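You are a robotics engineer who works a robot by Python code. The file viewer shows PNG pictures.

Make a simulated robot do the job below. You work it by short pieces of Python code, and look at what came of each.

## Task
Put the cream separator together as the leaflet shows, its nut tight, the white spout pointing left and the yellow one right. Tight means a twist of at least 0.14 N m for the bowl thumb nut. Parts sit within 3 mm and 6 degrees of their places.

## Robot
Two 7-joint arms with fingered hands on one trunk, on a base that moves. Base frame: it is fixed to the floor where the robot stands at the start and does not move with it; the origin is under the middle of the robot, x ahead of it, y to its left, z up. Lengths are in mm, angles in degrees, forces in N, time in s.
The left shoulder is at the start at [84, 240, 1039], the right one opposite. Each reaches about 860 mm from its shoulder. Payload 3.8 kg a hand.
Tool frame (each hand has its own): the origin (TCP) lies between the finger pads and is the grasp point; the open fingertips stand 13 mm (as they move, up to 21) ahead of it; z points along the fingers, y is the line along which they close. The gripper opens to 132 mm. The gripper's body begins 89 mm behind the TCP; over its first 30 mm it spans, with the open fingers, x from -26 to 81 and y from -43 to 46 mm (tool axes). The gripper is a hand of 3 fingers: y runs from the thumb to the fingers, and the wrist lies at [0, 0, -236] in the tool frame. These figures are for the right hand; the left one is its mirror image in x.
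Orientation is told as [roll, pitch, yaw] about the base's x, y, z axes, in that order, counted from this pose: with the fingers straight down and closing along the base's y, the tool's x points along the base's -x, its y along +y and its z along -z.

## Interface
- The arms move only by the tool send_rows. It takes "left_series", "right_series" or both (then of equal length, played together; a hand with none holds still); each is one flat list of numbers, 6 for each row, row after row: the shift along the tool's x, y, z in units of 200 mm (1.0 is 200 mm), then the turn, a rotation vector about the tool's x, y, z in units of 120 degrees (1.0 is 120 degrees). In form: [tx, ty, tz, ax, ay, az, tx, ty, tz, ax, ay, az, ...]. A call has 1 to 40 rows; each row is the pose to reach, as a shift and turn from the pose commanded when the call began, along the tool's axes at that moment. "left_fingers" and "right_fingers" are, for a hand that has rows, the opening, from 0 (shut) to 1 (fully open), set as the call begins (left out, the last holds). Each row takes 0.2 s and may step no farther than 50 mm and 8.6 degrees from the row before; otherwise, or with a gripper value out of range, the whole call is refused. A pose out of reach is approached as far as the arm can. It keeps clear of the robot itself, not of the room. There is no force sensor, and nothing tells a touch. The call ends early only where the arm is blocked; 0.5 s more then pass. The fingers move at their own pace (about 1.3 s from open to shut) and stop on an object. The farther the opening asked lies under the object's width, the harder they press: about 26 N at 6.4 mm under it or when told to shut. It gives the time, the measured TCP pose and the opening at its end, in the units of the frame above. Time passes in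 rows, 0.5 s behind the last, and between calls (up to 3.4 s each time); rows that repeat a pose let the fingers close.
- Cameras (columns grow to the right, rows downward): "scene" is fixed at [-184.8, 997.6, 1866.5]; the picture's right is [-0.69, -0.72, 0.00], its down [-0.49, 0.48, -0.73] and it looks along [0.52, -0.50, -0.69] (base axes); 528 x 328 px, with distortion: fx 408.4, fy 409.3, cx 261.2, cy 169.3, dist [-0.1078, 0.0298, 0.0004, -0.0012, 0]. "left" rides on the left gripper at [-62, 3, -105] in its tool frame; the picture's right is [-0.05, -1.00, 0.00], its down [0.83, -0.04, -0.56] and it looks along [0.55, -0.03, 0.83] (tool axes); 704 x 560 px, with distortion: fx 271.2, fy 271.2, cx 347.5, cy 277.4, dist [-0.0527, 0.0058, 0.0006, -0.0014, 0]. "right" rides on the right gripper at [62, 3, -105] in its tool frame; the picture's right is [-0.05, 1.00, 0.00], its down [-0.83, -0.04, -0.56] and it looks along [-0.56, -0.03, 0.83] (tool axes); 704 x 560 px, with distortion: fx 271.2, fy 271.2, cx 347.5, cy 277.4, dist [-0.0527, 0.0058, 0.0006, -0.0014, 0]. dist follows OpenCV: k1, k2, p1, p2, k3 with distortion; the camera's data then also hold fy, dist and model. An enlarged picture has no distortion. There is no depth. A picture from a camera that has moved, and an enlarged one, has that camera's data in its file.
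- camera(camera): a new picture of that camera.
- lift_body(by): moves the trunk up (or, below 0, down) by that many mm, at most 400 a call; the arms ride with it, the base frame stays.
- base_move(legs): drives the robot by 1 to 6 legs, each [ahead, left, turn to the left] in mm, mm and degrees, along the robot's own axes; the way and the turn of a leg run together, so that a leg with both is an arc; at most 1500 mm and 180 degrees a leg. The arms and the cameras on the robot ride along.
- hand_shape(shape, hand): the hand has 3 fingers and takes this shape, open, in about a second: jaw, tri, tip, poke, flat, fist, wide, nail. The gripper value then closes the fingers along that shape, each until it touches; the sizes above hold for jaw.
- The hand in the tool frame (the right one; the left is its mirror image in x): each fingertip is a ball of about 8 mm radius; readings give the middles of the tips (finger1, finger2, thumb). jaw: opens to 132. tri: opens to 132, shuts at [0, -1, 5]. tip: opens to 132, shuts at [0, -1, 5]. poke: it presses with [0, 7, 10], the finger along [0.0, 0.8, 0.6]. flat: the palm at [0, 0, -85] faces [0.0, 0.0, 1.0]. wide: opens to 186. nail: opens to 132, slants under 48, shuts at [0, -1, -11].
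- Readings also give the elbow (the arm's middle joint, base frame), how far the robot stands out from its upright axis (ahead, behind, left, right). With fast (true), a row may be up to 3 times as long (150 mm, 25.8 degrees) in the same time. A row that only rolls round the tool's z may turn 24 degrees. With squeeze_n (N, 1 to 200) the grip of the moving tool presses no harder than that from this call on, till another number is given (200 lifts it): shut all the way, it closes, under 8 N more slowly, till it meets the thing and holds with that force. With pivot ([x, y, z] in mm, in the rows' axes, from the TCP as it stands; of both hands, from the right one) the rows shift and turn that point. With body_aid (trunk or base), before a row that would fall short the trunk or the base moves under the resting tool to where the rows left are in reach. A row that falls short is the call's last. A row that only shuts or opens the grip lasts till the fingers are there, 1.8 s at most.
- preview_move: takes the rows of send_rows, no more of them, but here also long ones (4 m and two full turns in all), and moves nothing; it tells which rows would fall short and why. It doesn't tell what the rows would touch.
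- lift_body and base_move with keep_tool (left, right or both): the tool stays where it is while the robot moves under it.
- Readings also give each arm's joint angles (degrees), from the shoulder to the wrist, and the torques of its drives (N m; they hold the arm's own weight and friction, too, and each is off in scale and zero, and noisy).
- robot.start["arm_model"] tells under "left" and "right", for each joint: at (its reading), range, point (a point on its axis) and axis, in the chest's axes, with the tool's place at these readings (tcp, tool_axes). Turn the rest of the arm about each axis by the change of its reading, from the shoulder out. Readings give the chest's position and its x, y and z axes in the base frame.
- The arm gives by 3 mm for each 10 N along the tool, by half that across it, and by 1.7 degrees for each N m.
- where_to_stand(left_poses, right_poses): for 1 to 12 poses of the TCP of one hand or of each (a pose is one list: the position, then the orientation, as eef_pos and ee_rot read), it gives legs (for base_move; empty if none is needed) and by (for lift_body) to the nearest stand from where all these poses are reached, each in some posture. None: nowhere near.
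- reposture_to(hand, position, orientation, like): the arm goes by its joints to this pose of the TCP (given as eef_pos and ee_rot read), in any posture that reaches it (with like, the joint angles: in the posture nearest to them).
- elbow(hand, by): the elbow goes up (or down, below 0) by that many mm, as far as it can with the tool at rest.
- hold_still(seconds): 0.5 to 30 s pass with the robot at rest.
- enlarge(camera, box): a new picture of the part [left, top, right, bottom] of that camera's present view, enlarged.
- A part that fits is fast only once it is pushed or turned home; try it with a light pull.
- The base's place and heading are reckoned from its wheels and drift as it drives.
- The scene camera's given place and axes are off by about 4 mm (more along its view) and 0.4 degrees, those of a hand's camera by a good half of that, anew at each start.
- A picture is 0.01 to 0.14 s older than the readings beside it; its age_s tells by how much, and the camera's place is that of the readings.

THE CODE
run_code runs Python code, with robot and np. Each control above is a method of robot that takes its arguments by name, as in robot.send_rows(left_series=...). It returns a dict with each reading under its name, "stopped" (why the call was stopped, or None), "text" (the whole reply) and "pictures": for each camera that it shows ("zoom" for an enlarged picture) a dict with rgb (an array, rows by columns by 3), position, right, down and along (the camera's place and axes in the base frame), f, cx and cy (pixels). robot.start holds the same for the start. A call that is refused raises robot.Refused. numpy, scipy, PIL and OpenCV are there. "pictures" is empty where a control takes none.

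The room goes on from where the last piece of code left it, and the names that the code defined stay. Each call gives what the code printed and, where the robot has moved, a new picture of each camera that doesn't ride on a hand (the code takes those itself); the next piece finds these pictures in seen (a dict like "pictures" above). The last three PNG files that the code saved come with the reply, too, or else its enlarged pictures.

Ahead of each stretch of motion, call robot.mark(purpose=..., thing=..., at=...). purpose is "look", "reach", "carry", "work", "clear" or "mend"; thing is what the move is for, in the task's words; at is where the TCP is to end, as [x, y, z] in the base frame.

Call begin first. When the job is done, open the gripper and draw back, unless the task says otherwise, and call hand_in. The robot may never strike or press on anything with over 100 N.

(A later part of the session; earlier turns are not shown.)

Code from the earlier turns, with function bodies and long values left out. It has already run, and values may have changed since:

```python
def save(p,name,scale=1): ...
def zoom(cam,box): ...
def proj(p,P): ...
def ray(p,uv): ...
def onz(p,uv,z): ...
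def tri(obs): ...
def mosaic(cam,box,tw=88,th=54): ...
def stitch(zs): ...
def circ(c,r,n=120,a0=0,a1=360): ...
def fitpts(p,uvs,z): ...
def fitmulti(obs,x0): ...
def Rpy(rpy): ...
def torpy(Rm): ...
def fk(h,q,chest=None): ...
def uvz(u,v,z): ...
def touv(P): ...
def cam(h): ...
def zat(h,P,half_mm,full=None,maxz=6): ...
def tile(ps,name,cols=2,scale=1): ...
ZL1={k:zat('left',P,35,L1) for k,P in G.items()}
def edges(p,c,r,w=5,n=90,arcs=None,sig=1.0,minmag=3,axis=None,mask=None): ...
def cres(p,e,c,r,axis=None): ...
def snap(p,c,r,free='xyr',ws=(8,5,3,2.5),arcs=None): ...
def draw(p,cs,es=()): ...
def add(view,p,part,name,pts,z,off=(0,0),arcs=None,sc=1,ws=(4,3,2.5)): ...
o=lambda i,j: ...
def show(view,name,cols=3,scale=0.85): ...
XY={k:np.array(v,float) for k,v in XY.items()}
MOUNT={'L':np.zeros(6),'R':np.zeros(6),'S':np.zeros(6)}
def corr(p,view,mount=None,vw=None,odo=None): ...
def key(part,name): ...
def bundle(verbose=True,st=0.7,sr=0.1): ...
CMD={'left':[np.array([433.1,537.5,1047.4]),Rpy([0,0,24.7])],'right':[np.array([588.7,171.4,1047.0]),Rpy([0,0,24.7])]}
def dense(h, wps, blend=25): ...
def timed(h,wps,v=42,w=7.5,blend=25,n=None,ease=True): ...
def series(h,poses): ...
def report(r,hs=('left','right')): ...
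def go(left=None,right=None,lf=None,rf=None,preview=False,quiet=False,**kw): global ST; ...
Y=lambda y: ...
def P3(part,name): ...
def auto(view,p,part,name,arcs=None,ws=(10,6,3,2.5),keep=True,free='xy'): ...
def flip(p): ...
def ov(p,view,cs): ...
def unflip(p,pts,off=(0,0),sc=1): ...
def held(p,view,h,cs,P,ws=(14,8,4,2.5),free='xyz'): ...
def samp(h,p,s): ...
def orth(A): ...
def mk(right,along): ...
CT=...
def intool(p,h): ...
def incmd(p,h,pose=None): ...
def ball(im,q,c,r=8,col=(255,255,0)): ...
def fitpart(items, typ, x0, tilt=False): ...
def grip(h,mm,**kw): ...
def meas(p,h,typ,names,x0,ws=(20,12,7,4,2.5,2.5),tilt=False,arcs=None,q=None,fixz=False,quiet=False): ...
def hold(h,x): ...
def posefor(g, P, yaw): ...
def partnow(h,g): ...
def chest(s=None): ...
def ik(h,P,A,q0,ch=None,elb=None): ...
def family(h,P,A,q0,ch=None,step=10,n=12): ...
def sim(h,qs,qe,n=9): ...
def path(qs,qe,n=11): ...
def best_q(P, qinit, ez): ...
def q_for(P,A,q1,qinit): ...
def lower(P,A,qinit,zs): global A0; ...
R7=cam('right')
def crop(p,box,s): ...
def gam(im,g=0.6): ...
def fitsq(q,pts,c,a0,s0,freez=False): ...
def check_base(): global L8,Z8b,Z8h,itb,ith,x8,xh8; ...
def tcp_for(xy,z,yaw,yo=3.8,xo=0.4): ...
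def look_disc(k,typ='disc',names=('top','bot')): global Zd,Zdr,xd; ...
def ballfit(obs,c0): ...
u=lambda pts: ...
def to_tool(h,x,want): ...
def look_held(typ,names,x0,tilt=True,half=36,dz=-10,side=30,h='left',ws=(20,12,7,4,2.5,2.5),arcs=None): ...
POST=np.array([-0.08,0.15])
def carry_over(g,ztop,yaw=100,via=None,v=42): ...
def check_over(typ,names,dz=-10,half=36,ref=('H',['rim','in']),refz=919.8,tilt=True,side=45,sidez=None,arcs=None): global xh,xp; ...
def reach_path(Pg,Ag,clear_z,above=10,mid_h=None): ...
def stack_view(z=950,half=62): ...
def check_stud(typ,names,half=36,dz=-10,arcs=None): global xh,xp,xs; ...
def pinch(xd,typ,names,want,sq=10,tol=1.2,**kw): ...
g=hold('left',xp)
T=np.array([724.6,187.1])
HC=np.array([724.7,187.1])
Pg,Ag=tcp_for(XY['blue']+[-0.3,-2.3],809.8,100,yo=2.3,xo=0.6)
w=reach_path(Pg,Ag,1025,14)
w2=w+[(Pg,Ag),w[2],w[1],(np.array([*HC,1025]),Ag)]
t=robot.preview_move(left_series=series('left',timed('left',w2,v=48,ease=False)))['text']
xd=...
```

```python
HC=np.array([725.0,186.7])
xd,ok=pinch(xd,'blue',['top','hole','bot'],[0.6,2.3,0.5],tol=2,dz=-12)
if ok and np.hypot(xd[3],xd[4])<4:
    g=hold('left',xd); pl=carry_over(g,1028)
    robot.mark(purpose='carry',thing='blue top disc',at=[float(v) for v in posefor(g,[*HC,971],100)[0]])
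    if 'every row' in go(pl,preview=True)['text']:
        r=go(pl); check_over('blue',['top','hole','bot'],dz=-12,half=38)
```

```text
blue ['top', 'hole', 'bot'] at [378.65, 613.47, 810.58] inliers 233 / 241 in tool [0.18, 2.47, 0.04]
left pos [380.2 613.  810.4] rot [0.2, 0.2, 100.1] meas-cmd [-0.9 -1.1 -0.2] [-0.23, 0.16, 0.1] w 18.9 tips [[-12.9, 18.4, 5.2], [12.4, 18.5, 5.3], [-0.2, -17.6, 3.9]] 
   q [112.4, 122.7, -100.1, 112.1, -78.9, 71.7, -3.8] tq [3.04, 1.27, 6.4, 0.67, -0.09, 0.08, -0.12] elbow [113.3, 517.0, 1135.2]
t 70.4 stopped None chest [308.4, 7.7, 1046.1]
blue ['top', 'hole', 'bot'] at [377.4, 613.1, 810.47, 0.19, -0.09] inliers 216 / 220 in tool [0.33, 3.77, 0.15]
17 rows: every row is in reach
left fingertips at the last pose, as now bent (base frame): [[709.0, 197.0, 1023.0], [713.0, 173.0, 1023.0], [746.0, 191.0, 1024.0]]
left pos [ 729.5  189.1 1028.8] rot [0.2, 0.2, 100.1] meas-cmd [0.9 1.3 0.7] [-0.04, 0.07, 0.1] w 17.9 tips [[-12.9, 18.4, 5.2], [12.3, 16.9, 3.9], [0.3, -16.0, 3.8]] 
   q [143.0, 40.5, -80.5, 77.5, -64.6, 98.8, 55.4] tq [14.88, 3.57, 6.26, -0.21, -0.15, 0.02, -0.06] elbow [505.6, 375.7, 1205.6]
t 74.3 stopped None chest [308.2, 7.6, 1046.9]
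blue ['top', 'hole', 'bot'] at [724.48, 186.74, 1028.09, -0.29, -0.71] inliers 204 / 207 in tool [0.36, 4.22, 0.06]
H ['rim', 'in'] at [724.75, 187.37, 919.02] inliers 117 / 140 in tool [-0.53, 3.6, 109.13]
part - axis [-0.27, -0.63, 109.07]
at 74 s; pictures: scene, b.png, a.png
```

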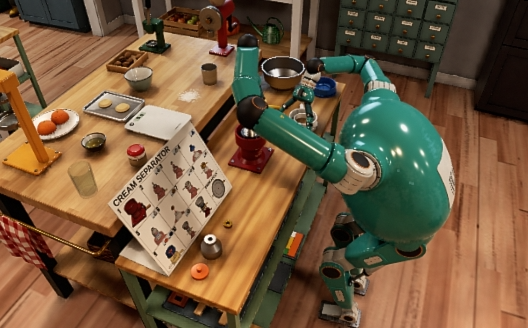

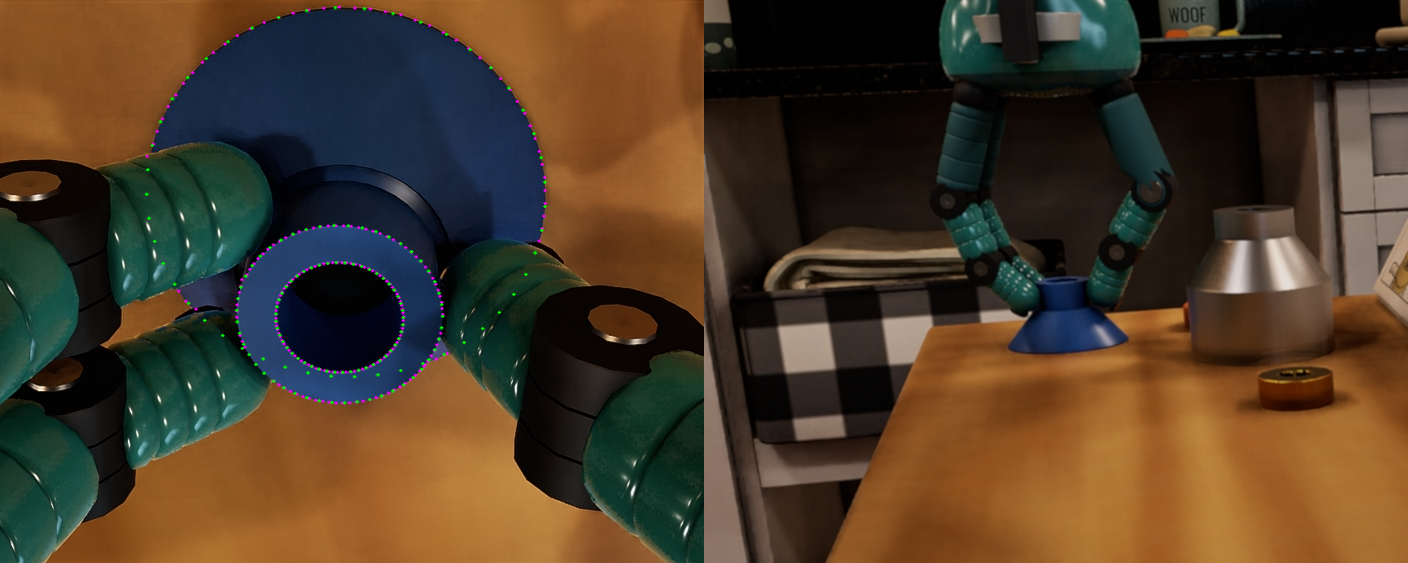

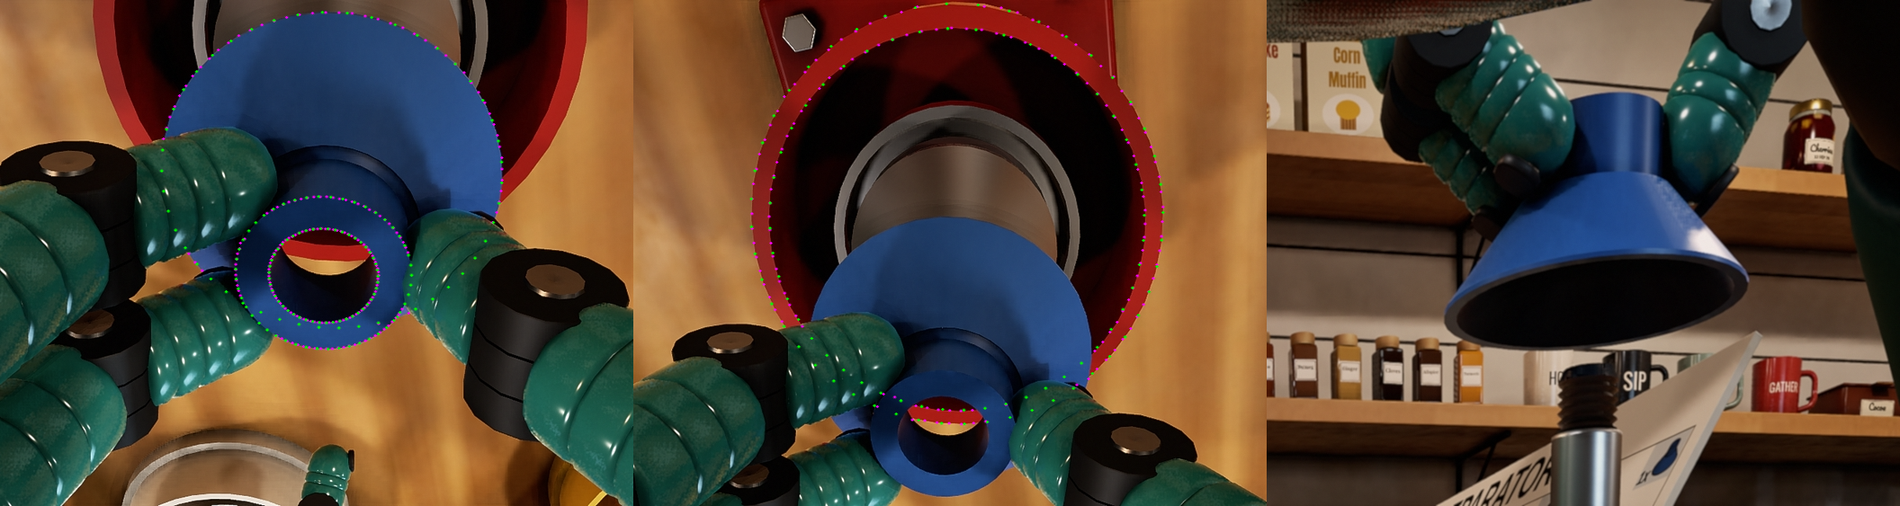

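```python
g=hold('left',xp); HC=np.array([724.7,187.1])
r=go(timed('left',[posefor(g,[*(HC+POST),991],100)],v=20,blend=6))
check_stud('blue',['top','hole','bot'],dz=-12,half=38)
```

```text
left pos [728.4 188.8 991.2] rot [0.4, -0.2, 100.2] meas-cmd [-0.3  0.5  0.2] [0.03, -0.38, 0.2] w 17.9 tips [[-12.9, 18.4, 5.2], [12.3, 16.9, 3.9], [0.3, -16.0, 3.8]] 
   q [139.8, 40.9, -81.6, 81.6, -66.7, 95.3, 57.3] tq [15.03, 3.58, 6.57, -0.38, -0.03, 0.13, -0.12] elbow [508.9, 384.5, 1190.7]
t 75.4 stopped None chest [308.2, 7.6, 1046.9]
blue ['top', 'hole', 'bot'] at [724.62, 187.27, 990.99, -0.01, -0.02] inliers 202 / 210 in tool [0.34, 4.21, 0.07]
H ['rim', 'in'] at [724.72, 187.51, 918.84] inliers 95 / 130 in tool [0.43, 3.09, 72.21]
base ['tip'] at [725.32, 187.16, 986.14] inliers 86 / 89 in tool [0.59, 3.47, 4.91]
part - stud [-0.7, 0.11, 4.85] part - axis [-0.1, -0.24, 72.15]
at 75 s; pictures: scene, a.png
```

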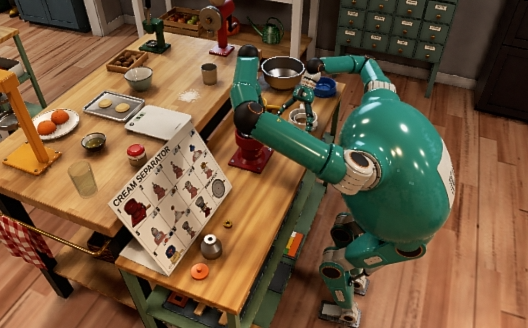

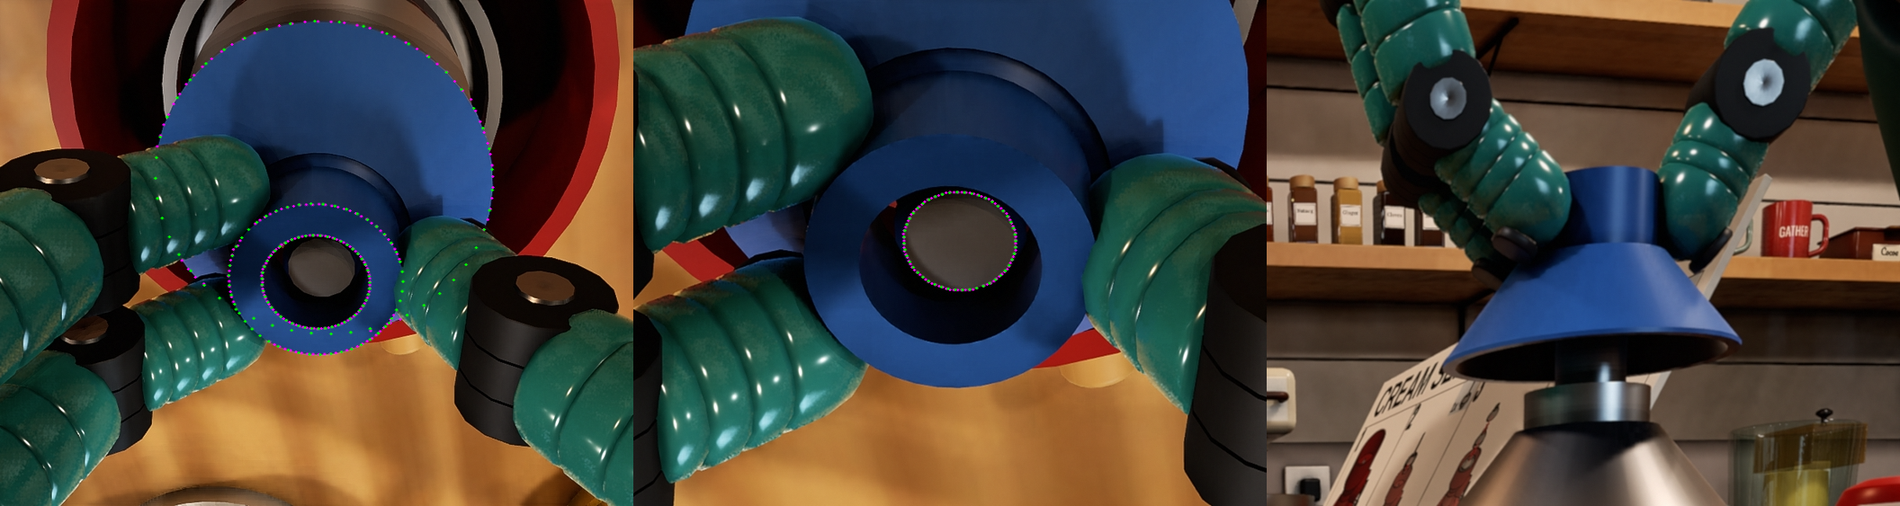

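```python
g=hold('left',xp); T=np.array([725.1,187.2])
r=go([posefor(g,[*T,z],100) for z in (987,981,974,970.5)])
check_over('blue',['top','hole','bot'],dz=-12,half=38,sidez=960)
```

```text
left pos [728.9 188.4 970.4] rot [0.4, -0.2, 100.2] meas-cmd [-0.3  0.1 -0.1] [0.01, -0.39, 0.2] w 17.9 tips [[-12.9, 18.4, 5.2], [12.3, 16.9, 3.9], [0.3, -16.0, 3.8]] 
   q [138.0, 41.1, -82.2, 83.5, -68.1, 93.3, 58.0] tq [15.12, 3.63, 6.59, 0.02, -0.09, 0.07, -0.12] elbow [512.9, 390.5, 1180.0]
t 76.5 stopped None chest [308.3, 7.6, 1046.9]
blue ['top', 'hole', 'bot'] at [725.06, 187.3, 970.75, -0.15, -0.04] inliers 151 / 172 in tool [0.24, 4.23, -0.18]
H ['rim', 'in'] at [724.59, 186.79, 919.33] inliers 104 / 139 in tool [0.89, 4.08, 51.24]
part - axis [0.47, 0.51, 51.42]
at 77 s; pictures: scene, a.png
```

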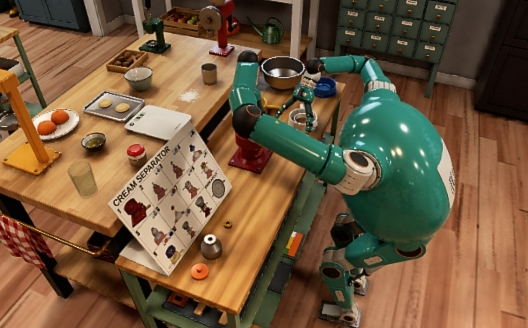

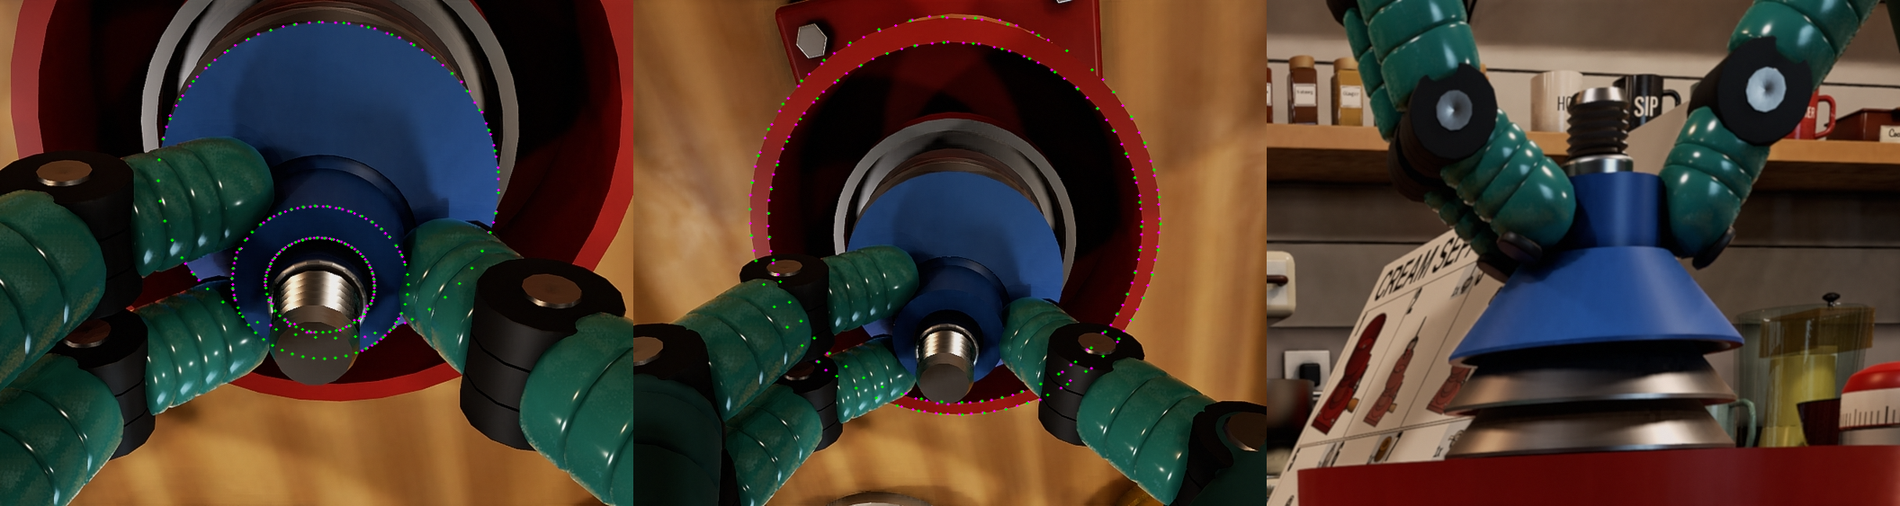

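```python
robot.mark(purpose='clear',thing='blue top disc',at=[float(v) for v in CMD['left'][0]+[0,0,55]])
r=grip('left',52,quiet=True)
Pg,Ag=tcp_for(XY['hood']+[0,-2.0],845.8,100,yo=2.5,xo=0.6)
w=reach_path(Pg,Ag,1022,15,mid_h=65); w2=w+[(Pg,Ag),w[2],w[1],(np.array([*HC,1065]),Ag)]
t=robot.preview_move(left_series=series('left',timed('left',w2,v=48,ease=False)))['text']; print(t[:200])
if 'every row' in t:
    robot.mark(purpose='reach',thing='bowl hood',at=[float(v) for v in Pg])
    r=go(timed('left',w,v=46,blend=25))
    xd,ims=look_held('hood',['top','hole','sh'],P3('hood','top')+[0,-2,0],tilt=False,half=42,dz=-15); tile(ims,'a.png',scale=1.3)
    Zk4=stack_view(); tile([flip(Zk4)],'b.png',cols=1,scale=1.3)
    print(robot.preview_move(left_series=series('left',timed('left',[(Pg,Ag),(Pg+[0,0,75],Ag),(np.array([*(HC+[-75,58]),1070]),Ag),(np.array([*HC,1065]),Ag)],v=45)))['text'][:200])
```

```text
every row is in reach
left fingertips at the last pose, as now bent (base frame): [[690.0, 193.0, 1059.0], [694.0, 170.0, 1060.0], [759.0, 193.0, 1061.0]]
left pos [485.6 587.2 858.8] rot [0.0, -0.1, 100.1] meas-cmd [-2.2  1.4 -2. ] [0.1, 0.02, 0.1] w 50.8 tips [[-11.7, 33.6, 6.1], [12.0, 34.1, 4.4], [-0.3, -35.1, 3.9]] 
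   q [113.4, 108.0, -87.5, 106.2, -76.8, 81.7, 7.8] tq [6.71, 1.93, 6.95, 0.73, -0.11, 0.04, -0.08] elbow [188.7, 548.5, 1130.7]
t 81.3 stopped None chest [309.0, 7.8, 1045.2]
hood ['top', 'hole', 'sh'] at [487.55, 582.92, 846.47] inliers 243 / 247 in tool [2.75, 0.75, 14.33]
every row is in reach
left fingertips at the last pose, as now bent (base frame): [[690.0, 193.0, 1059.0], [693.0, 170.0, 1060.0], [759.0, 193.0, 1061.0]]
at 81 s; pictures: scene, a.png, b.png
```

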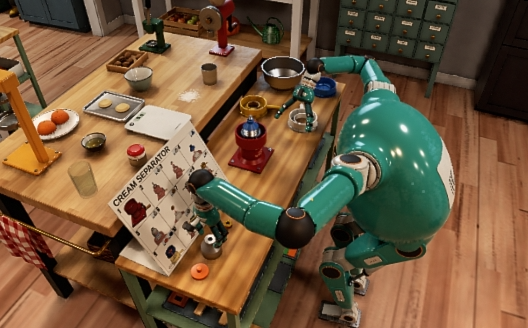

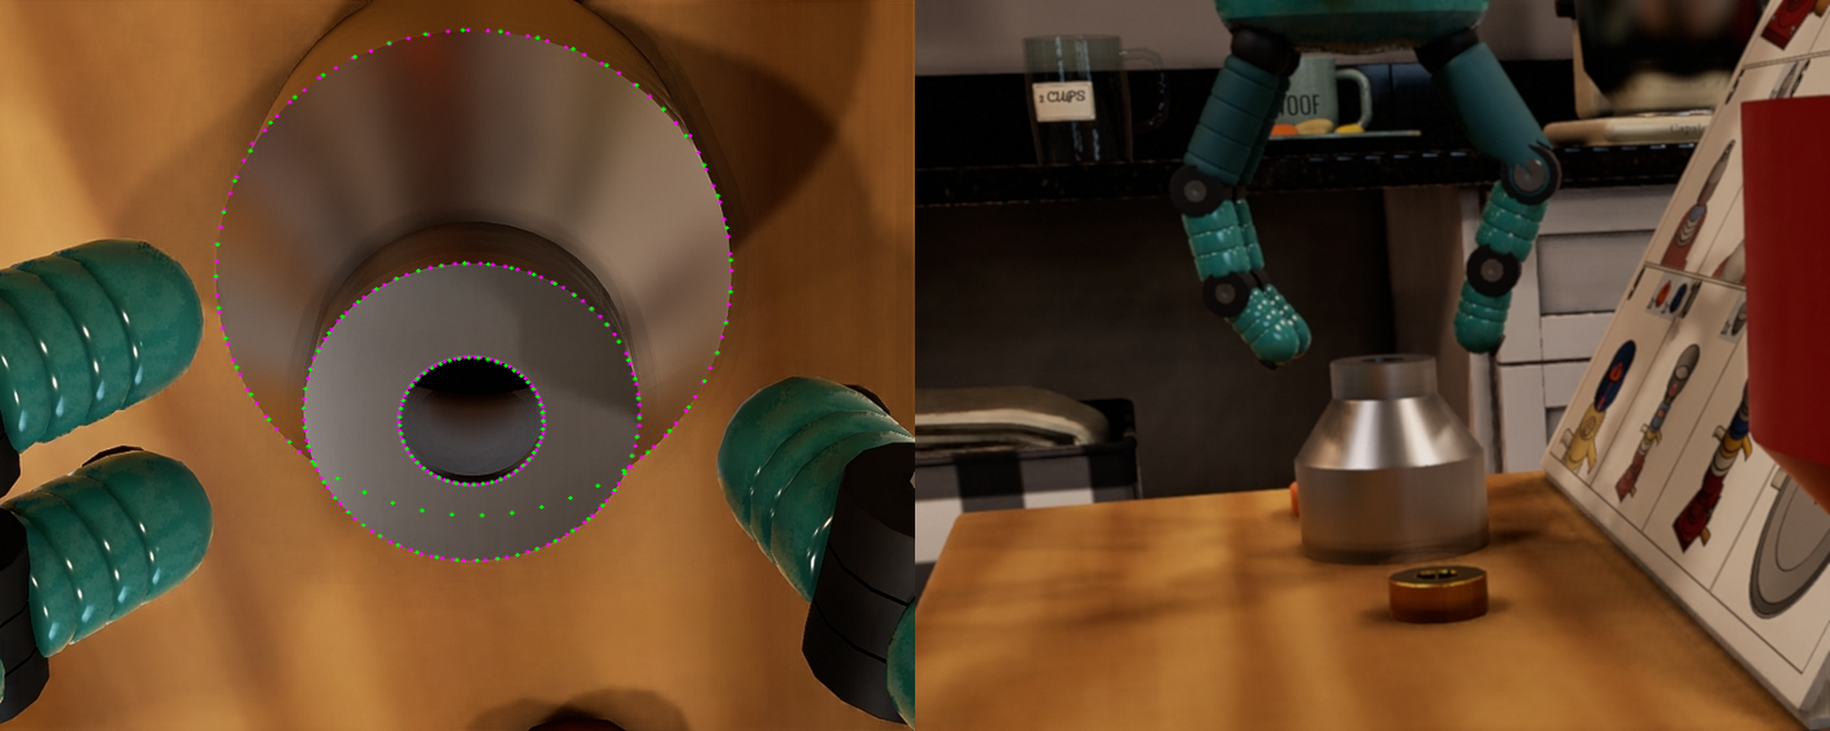

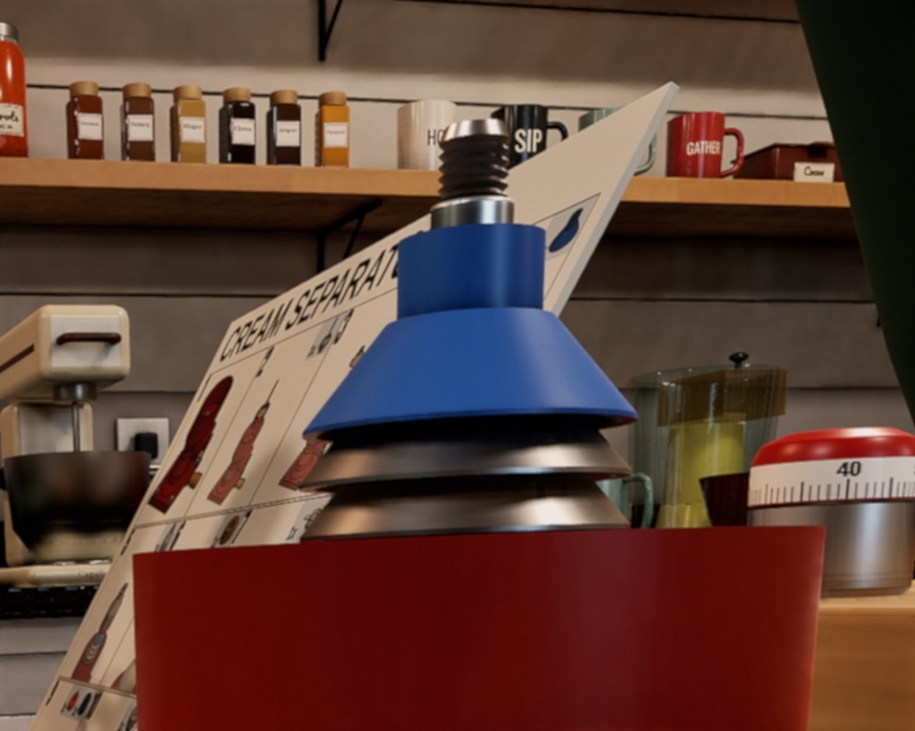

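```python
HC=np.array([724.9,186.9])
xd,ok=pinch(xd,'hood',['top','hole','sh'],[0.8,2.6,0.3],sq=16,tol=2,dz=-15,half=42)
if ok and np.hypot(xd[3],xd[4])<4:
    g=hold('left',xd); pl=carry_over(g,1064)
    robot.mark(purpose='carry',thing='bowl hood',at=[float(v) for v in posefor(g,[*HC,975],100)[0]])
    if 'every row' in go(pl,preview=True)['text']:
        r=go(pl); check_over('hood',['top','hole','sh'],dz=-18,half=44,sidez=1010,side=60)
```

```text
hood ['top', 'hole', 'sh'] at [485.76, 584.7, 845.62] inliers 236 / 243 in tool [-1.26, 4.06, 1.15]
at 82 s; pictures: scene, b.png
```

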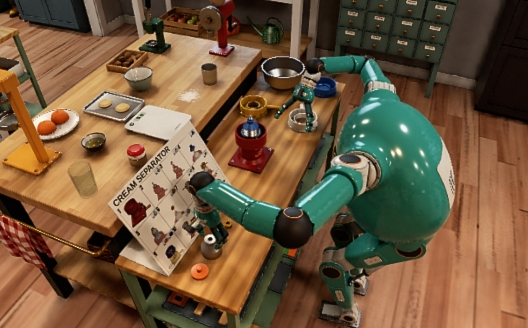

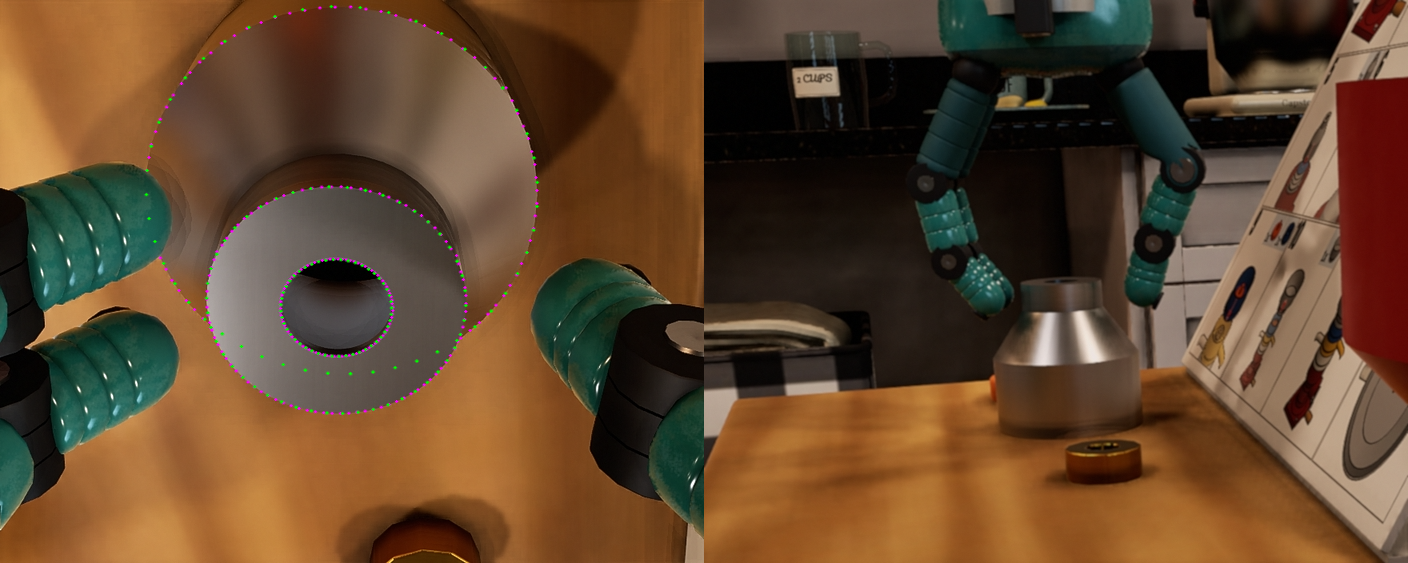

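```python
Pg,Ag=to_tool('left',xd,[0.6,2.8,0.4]); go([(Pg,Ag)],quiet=True)
grip('left',0,squeeze_n=16); xd,i2=look_held('hood',['top','hole','sh'],xd,dz=-15,half=42); tile(i2,'b.png')
if np.hypot(xd[3],xd[4])<4:
    g=hold('left',xd); pl=carry_over(g,1064)
    robot.mark(purpose='carry',thing='bowl hood',at=[float(v) for v in posefor(g,[*HC,975],100)[0]])
    if 'every row' in go(pl,preview=True)['text']:
        r=go(pl); check_over('hood',['top','hole','sh'],dz=-18,half=44,sidez=1010,side=60)
```

```text
left pos [487.9 585.6 843.8] rot [-0.1, -0.1, 100.1] meas-cmd [-0.5 -0.2 -2.2] [0.12, -0.08, 0.1] w 27.6 tips [[-12.0, 21.4, 4.6], [12.2, 21.9, 4.1], [-0.7, -22.8, 4.5]] 
   q [111.8, 107.3, -88.2, 106.6, -77.5, 79.3, 8.3] tq [6.92, 2.14, 6.89, 0.25, -0.04, 0.14, -0.12] elbow [196.0, 549.3, 1131.5]
t 84.2 stopped None chest [309.0, 7.8, 1045.2]
hood ['top', 'hole', 'sh'] at [485.74, 584.45, 847.1, -0.05, -0.45] inliers 201 / 202 in tool [0.84, 2.86, -1.08]
16 rows: every row is in reach
left fingertips at the last pose, as now bent (base frame): [[705.0, 197.0, 1058.0], [708.0, 173.0, 1058.0], [750.0, 193.0, 1059.0]]
left pos [ 727.7  187.6 1060.7] rot [0.7, -0.2, 100.1] meas-cmd [ 0.2 -0.8 -2.2] [0.02, 0.27, 0.1] w 27.0 tips [[-12.4, 20.8, 6.7], [11.7, 21.1, 5.4], [0.2, -22.0, 4.2]] 
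   q [145.4, 39.2, -79.4, 72.8, -63.3, 102.9, 53.8] tq [15.06, 3.27, 6.24, -0.54, -0.11, 0.01, -0.17] elbow [503.8, 365.9, 1222.0]
t 87.9 stopped None chest [308.8, 6.7, 1048.7]
hood ['top', 'hole', 'sh'] at [724.55, 187.17, 1063.95, -0.8, -1.03] inliers 188 / 195 in tool [0.68, 3.1, -1.03]
H ['rim', 'in'] at [725.28, 187.7, 921.22] inliers 96 / 120 in tool [0.61, 1.21, 141.69]
part - axis [-0.73, -0.53, 142.73]
at 88 s; pictures: scene, b.png, a.png
```

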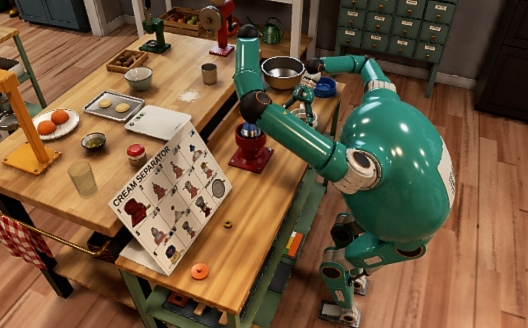

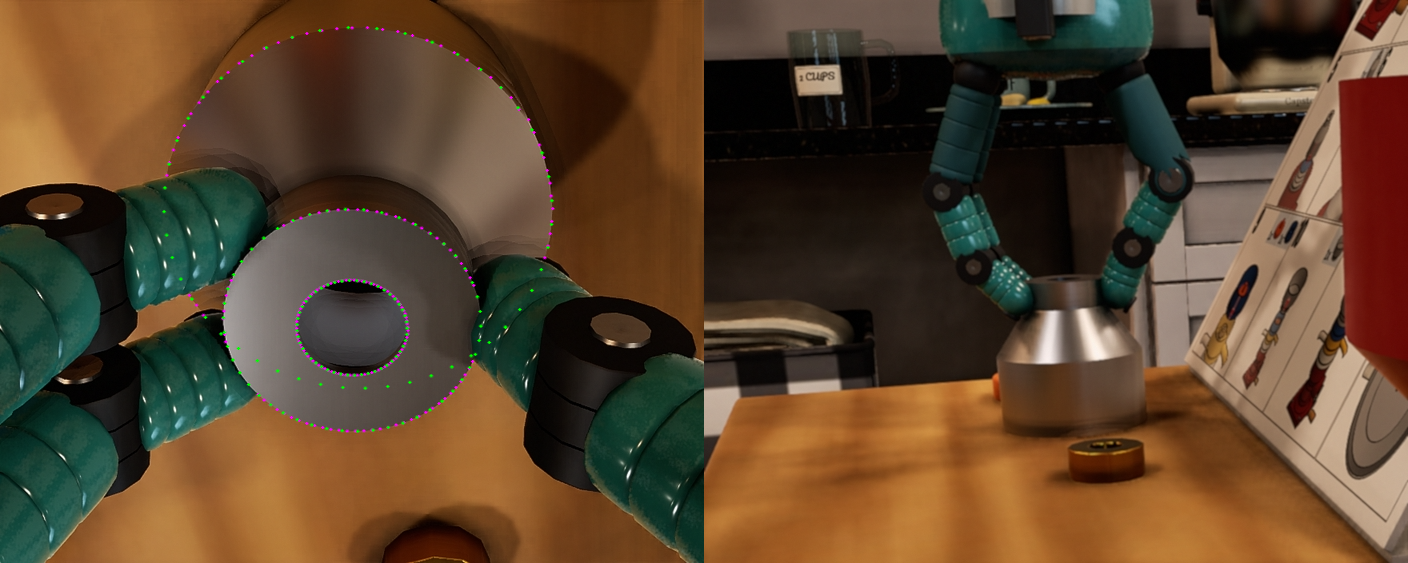

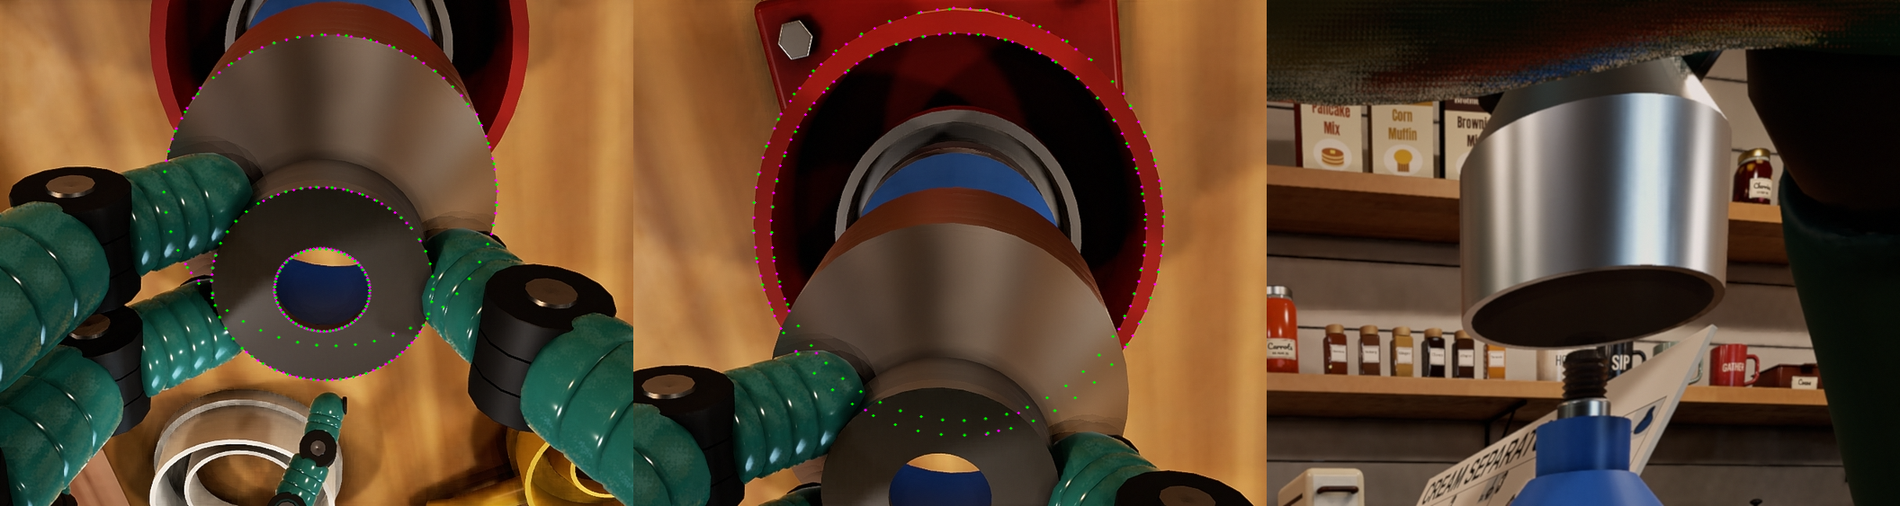

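```python
g=hold('left',xp); HC=np.array([724.9,187.2])
r=go(timed('left',[posefor(g,[*HC,1010],100)],v=24,blend=6))
check_over('hood',['top','hole','sh'],dz=-18,half=44,sidez=955,side=50)
```

```text
left pos [ 728.3  188.9 1008.4] rot [1.2, -1.0, 100.1] meas-cmd [ 0.5  0.5 -0.5] [-0.08, -0.12, 0.11] w 27.0 tips [[-12.4, 20.8, 6.7], [11.7, 21.1, 5.4], [0.2, -22.0, 4.2]] 
   q [141.0, 39.9, -80.9, 78.8, -65.9, 98.3, 56.2] tq [14.85, 2.84, 6.41, -0.8, -0.02, 0.08, -0.18] elbow [511.7, 377.0, 1197.5]
t 89.2 stopped None chest [308.8, 6.7, 1048.7]
hood ['top', 'hole', 'sh'] at [724.9, 187.22, 1010.03, -0.01, -0.02] inliers 192 / 200 in tool [0.65, 3.1, -1.06]
H ['rim', 'in'] at [724.65, 187.0, 918.8] inliers 88 / 122 in tool [2.58, 1.3, 90.14]
part - axis [0.25, 0.22, 91.23]
at 89 s; pictures: scene, a.png
```

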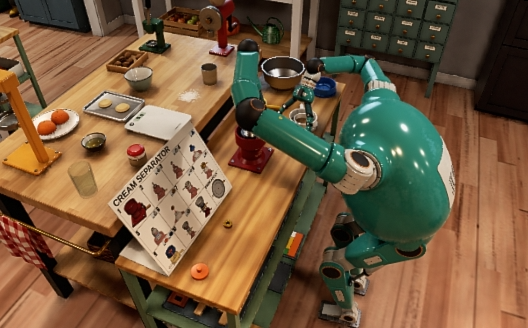

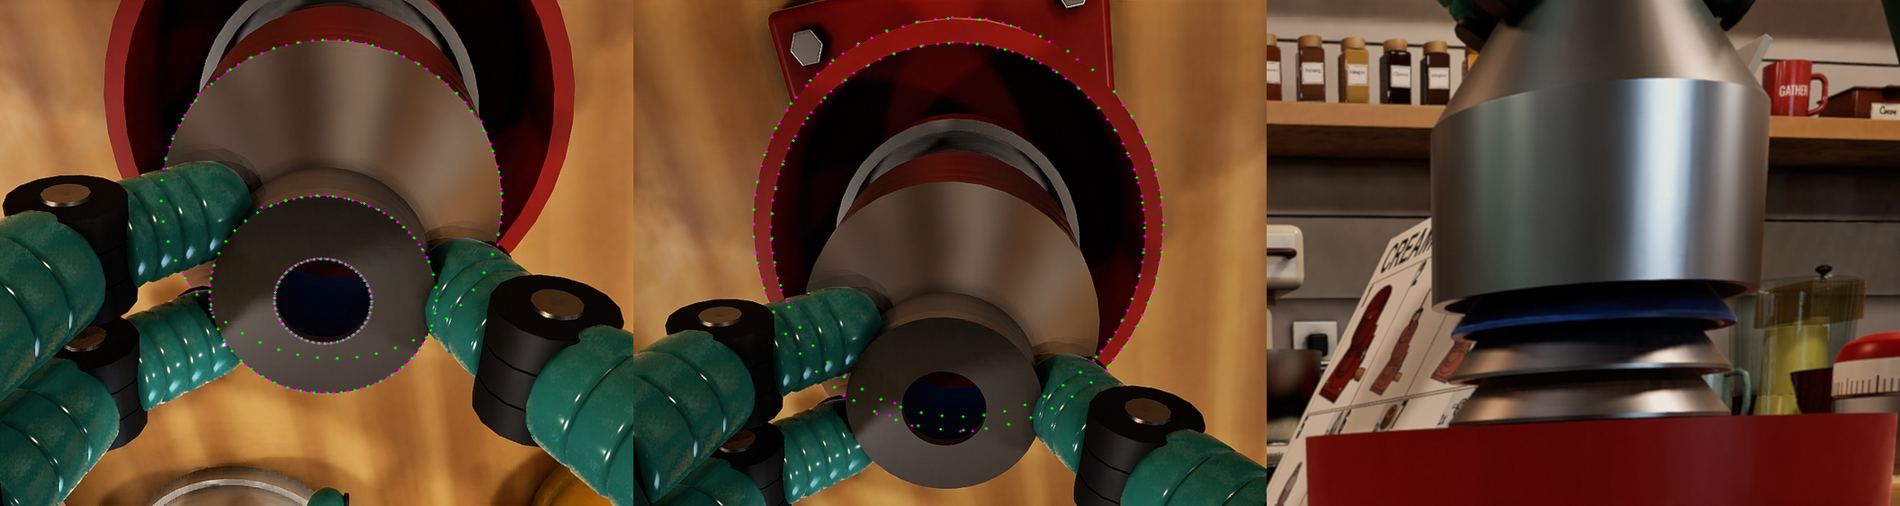

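```python
g=hold('left',xp); HC=np.array([724.8,187.1])
r=go([posefor(g,[*HC,z],100) for z in (1006,1000,993,987,983)])
check_stud('hood',['top','hole','sh'],dz=-18,half=44)
```

```text
left pos [729.  187.  984.5] rot [1.2, -1.0, 100.1] meas-cmd [ 1.3 -1.3  2.6] [-0.09, -0.15, 0.11] w 27.0 tips [[-12.4, 20.8, 6.7], [11.7, 21.1, 5.4], [0.2, -22.0, 4.2]] 
   q [138.8, 40.0, -81.6, 81.4, -67.4, 95.6, 57.5] tq [15.34, 3.11, 6.71, -0.13, -0.09, 0.11, -0.11] elbow [510.3, 382.4, 1184.2]
t 90.5 stopped None chest [308.9, 6.6, 1048.7]
hood ['top', 'hole', 'sh'] at [724.79, 187.09, 982.99, 0.01, 0.04] inliers 194 / 199 in tool [0.66, 3.1, -1.05]
H ['rim', 'in'] at [723.74, 188.28, 917.22] inliers 92 / 116 in tool [0.59, 2.42, 64.74]
base ['tip'] at [724.19, 187.8, 984.52] inliers 84 / 89 in tool [-0.17, 3.61, -2.55]
part - stud [0.6, -0.7, -1.52] part - axis [1.06, -1.18, 65.78]
at 91 s; pictures: scene, a.png
```

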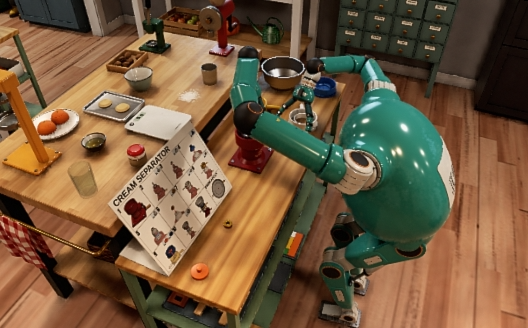

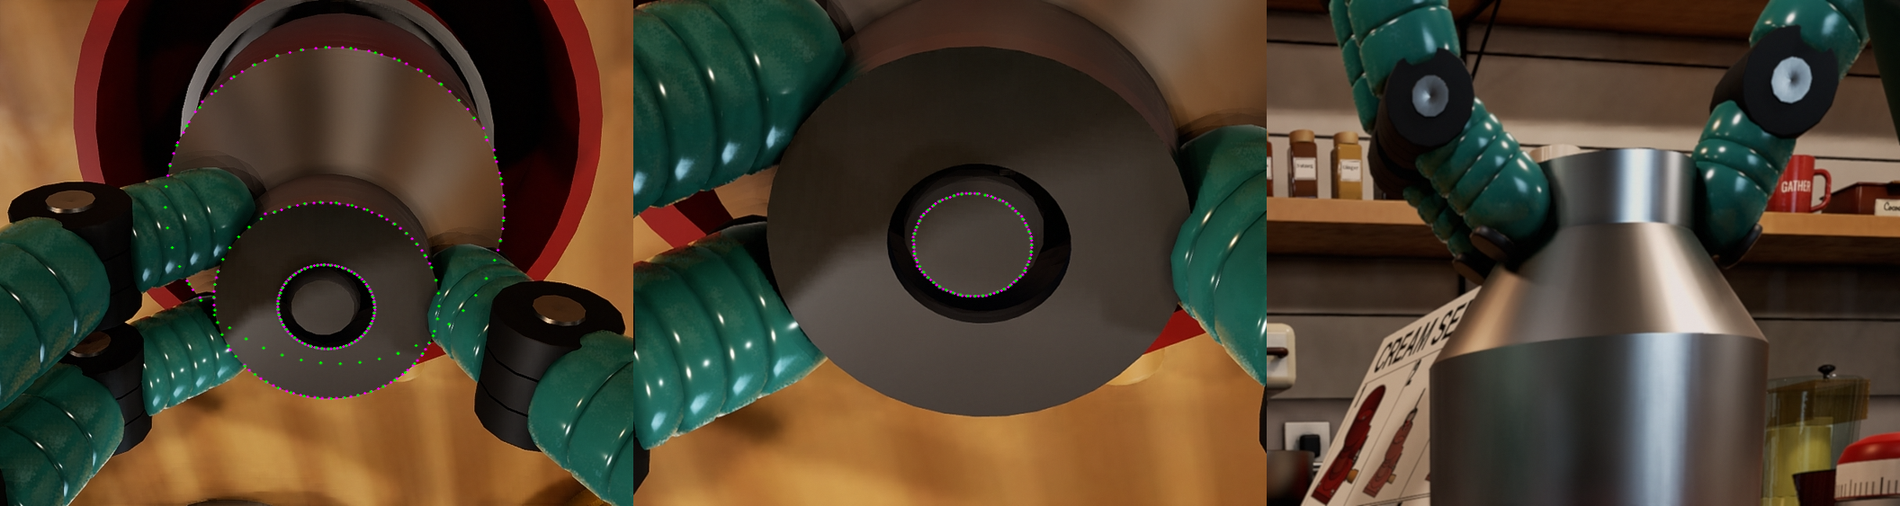

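```python
g=hold('left',xp); T=np.array([724.3,187.6])
r=go([posefor(g,[*T,z],100) for z in (981,977,974,972.5)])
check_over('hood',['top','hole','sh'],dz=-18,half=44,sidez=955,side=50)
```

```text
left pos [727.7 187.7 974. ] rot [1.2, -1.0, 100.1] meas-cmd [ 0.5 -1.1  2.6] [-0.08, -0.11, 0.11] w 27.0 tips [[-13.3, 21.3, 5.0], [11.7, 21.1, 5.4], [0.2, -22.0, 4.2]] 
   q [139.3, 40.5, -83.4, 82.7, -66.8, 93.9, 57.7] tq [13.1, 3.12, 5.8, 0.49, -0.1, -0.16, -0.12] elbow [512.4, 384.4, 1186.2]
t 91.5 stopped None chest [308.9, 7.5, 1046.8]
hood ['top', 'hole', 'sh'] at [724.35, 187.57, 972.59, 0.06, 0.02] inliers 150 / 172 in tool [0.69, 3.06, -1.14]
H ['rim', 'in'] at [724.72, 188.53, 917.02] inliers 103 / 128 in tool [0.88, 1.28, 54.41]
part - axis [-0.37, -0.95, 55.57]
at 92 s; pictures: scene, a.png
```

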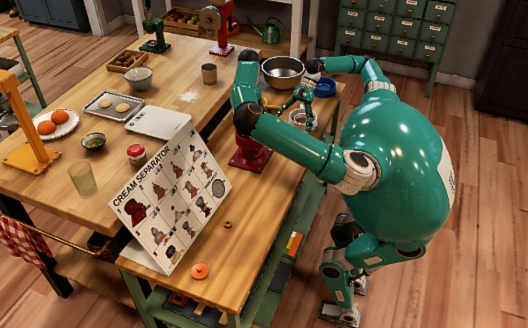

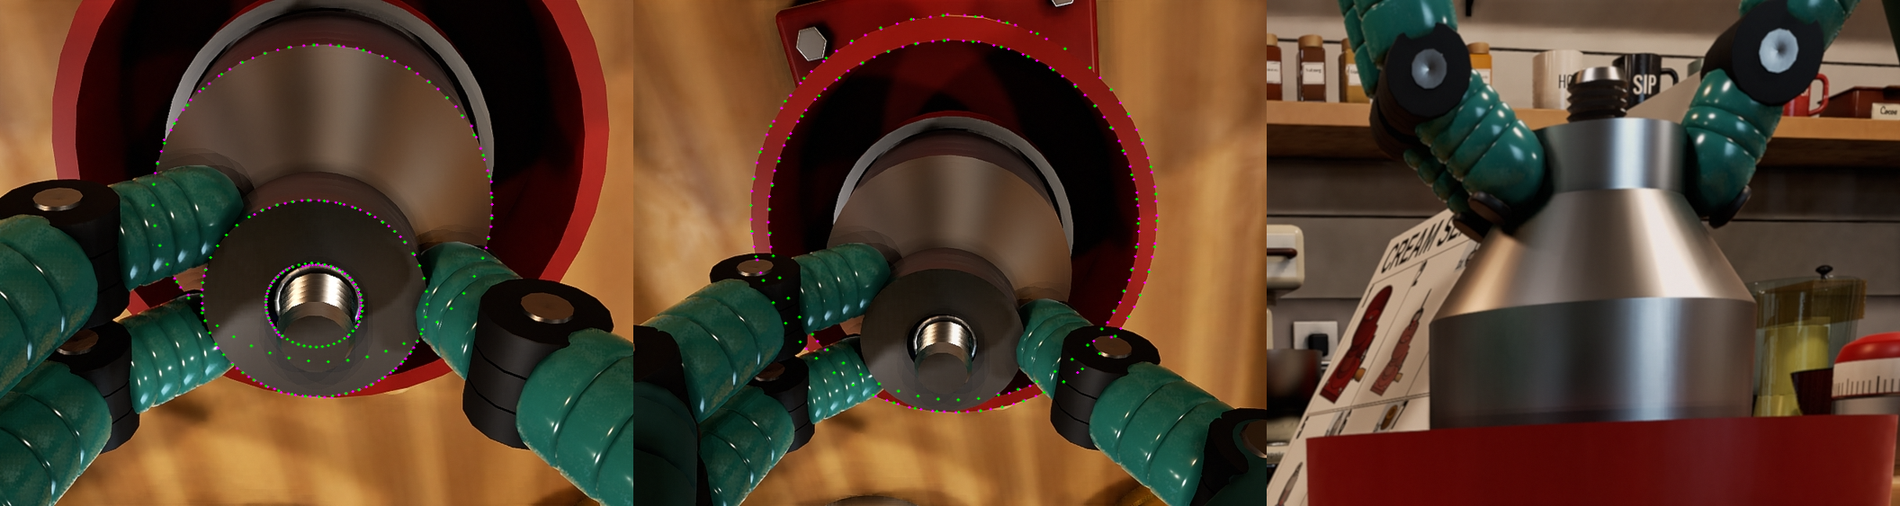

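```python
robot.mark(purpose='clear',thing='bowl hood',at=[float(v) for v in CMD['left'][0]+[0,0,50]])
r=grip('left',46,quiet=True)
MOUNT['L'][:3]-=CT['left'][1].T@np.array([0.7,1.7,0.7])   # fold the fingertip check into the camera's place
HC=np.array([726.3,188.3]); RIMZ=919.7
# angle of the nut's flats
q=corr(ZL1['nut'],'L1'); cs_=onz(q,np.array([(1775,708),(1814,705),(1848,722),(1864,758),(1860,803),(1838,845),(1805,869),(1769,874),(1737,857),(1720,822),(1722,778),(1743,735)])-[1408,563],790.3)
c=cs_.mean(0); an=np.degrees(np.arctan2(cs_[:,1]-c[1],cs_[:,0]-c[0])); va=np.degrees(np.angle(np.exp(1j*np.radians(an*12)).mean()))/12
print(c,np.linalg.norm(cs_-c,axis=1).mean(),va)
yawN=min([va+15+30*k for k in range(12)],key=lambda y:abs(y-200)); print(yawN)
Pg,Ag=tcp_for(XY['nut'],793.2,yawN,yo=0.8,xo=0)
P0,A0_=CMD['left']
w=[(np.array([P0[0],P0[1],1018]),Y(104)),(P0*[1,1,0]+[-55,80,1008],Y(135)),(Pg+[0,0,65],Ag),(Pg+[0,0,14],Ag)]
w2=w+[(Pg,Ag),w[2],(P0*[1,1,0]+[-55,80,1015],Ag),(np.array([*HC,1010]),Ag)]
t=robot.preview_move(left_series=series('left',timed('left',w2,v=48,w=8.4,ease=False)))['text']; print(t[:200])
if 'every row' in t:
    robot.mark(purpose='reach',thing='bowl thumb nut',at=[float(v) for v in Pg])
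    r=go(timed('left',w,v=46,w=8.4,blend=25))
    Lq=cam('left'); Zn=zat('left',[*XY['nut'],786],20,Lq); Znr=zat('right',[*XY['nut'],795],20,R7); tile([Zn,flip(Znr)],'a.png',scale=1.35)
    Zk5=stack_view(); tile([flip(Zk5),gam(flip(crop(Zk5,(290,400,400,488),6)))],'b.png',cols=2,scale=1.2)
```

```text
[532.5 477.7 790.3] 14.70313881021279 -10.816387107781942
214.18361289221806
every row is in reach
left fingertips at the last pose, as now bent (base frame): [[734.0, 156.0, 1004.0], [753.0, 170.0, 1005.0], [708.0, 215.0, 1006.0]]
left pos [532.3 478.9 808.7] rot [0.1, -0.3, -145.8] meas-cmd [ 1.9 -0.9  1.5] [-0.25, 0.19, 0.02] w 44.8 tips [[-11.7, 31.3, 5.7], [12.5, 31.2, 4.7], [-0.1, -32.3, 4.1]] 
   q [123.4, 96.2, -103.0, 118.5, -81.9, 71.7, 144.7] tq [8.68, 0.74, 6.51, 0.83, -0.04, 0.09, -0.19] elbow [257.0, 553.7, 1132.1]
t 96.7 stopped None chest [308.0, 7.5, 1046.7]
at 97 s; pictures: scene, a.png, b.png
```

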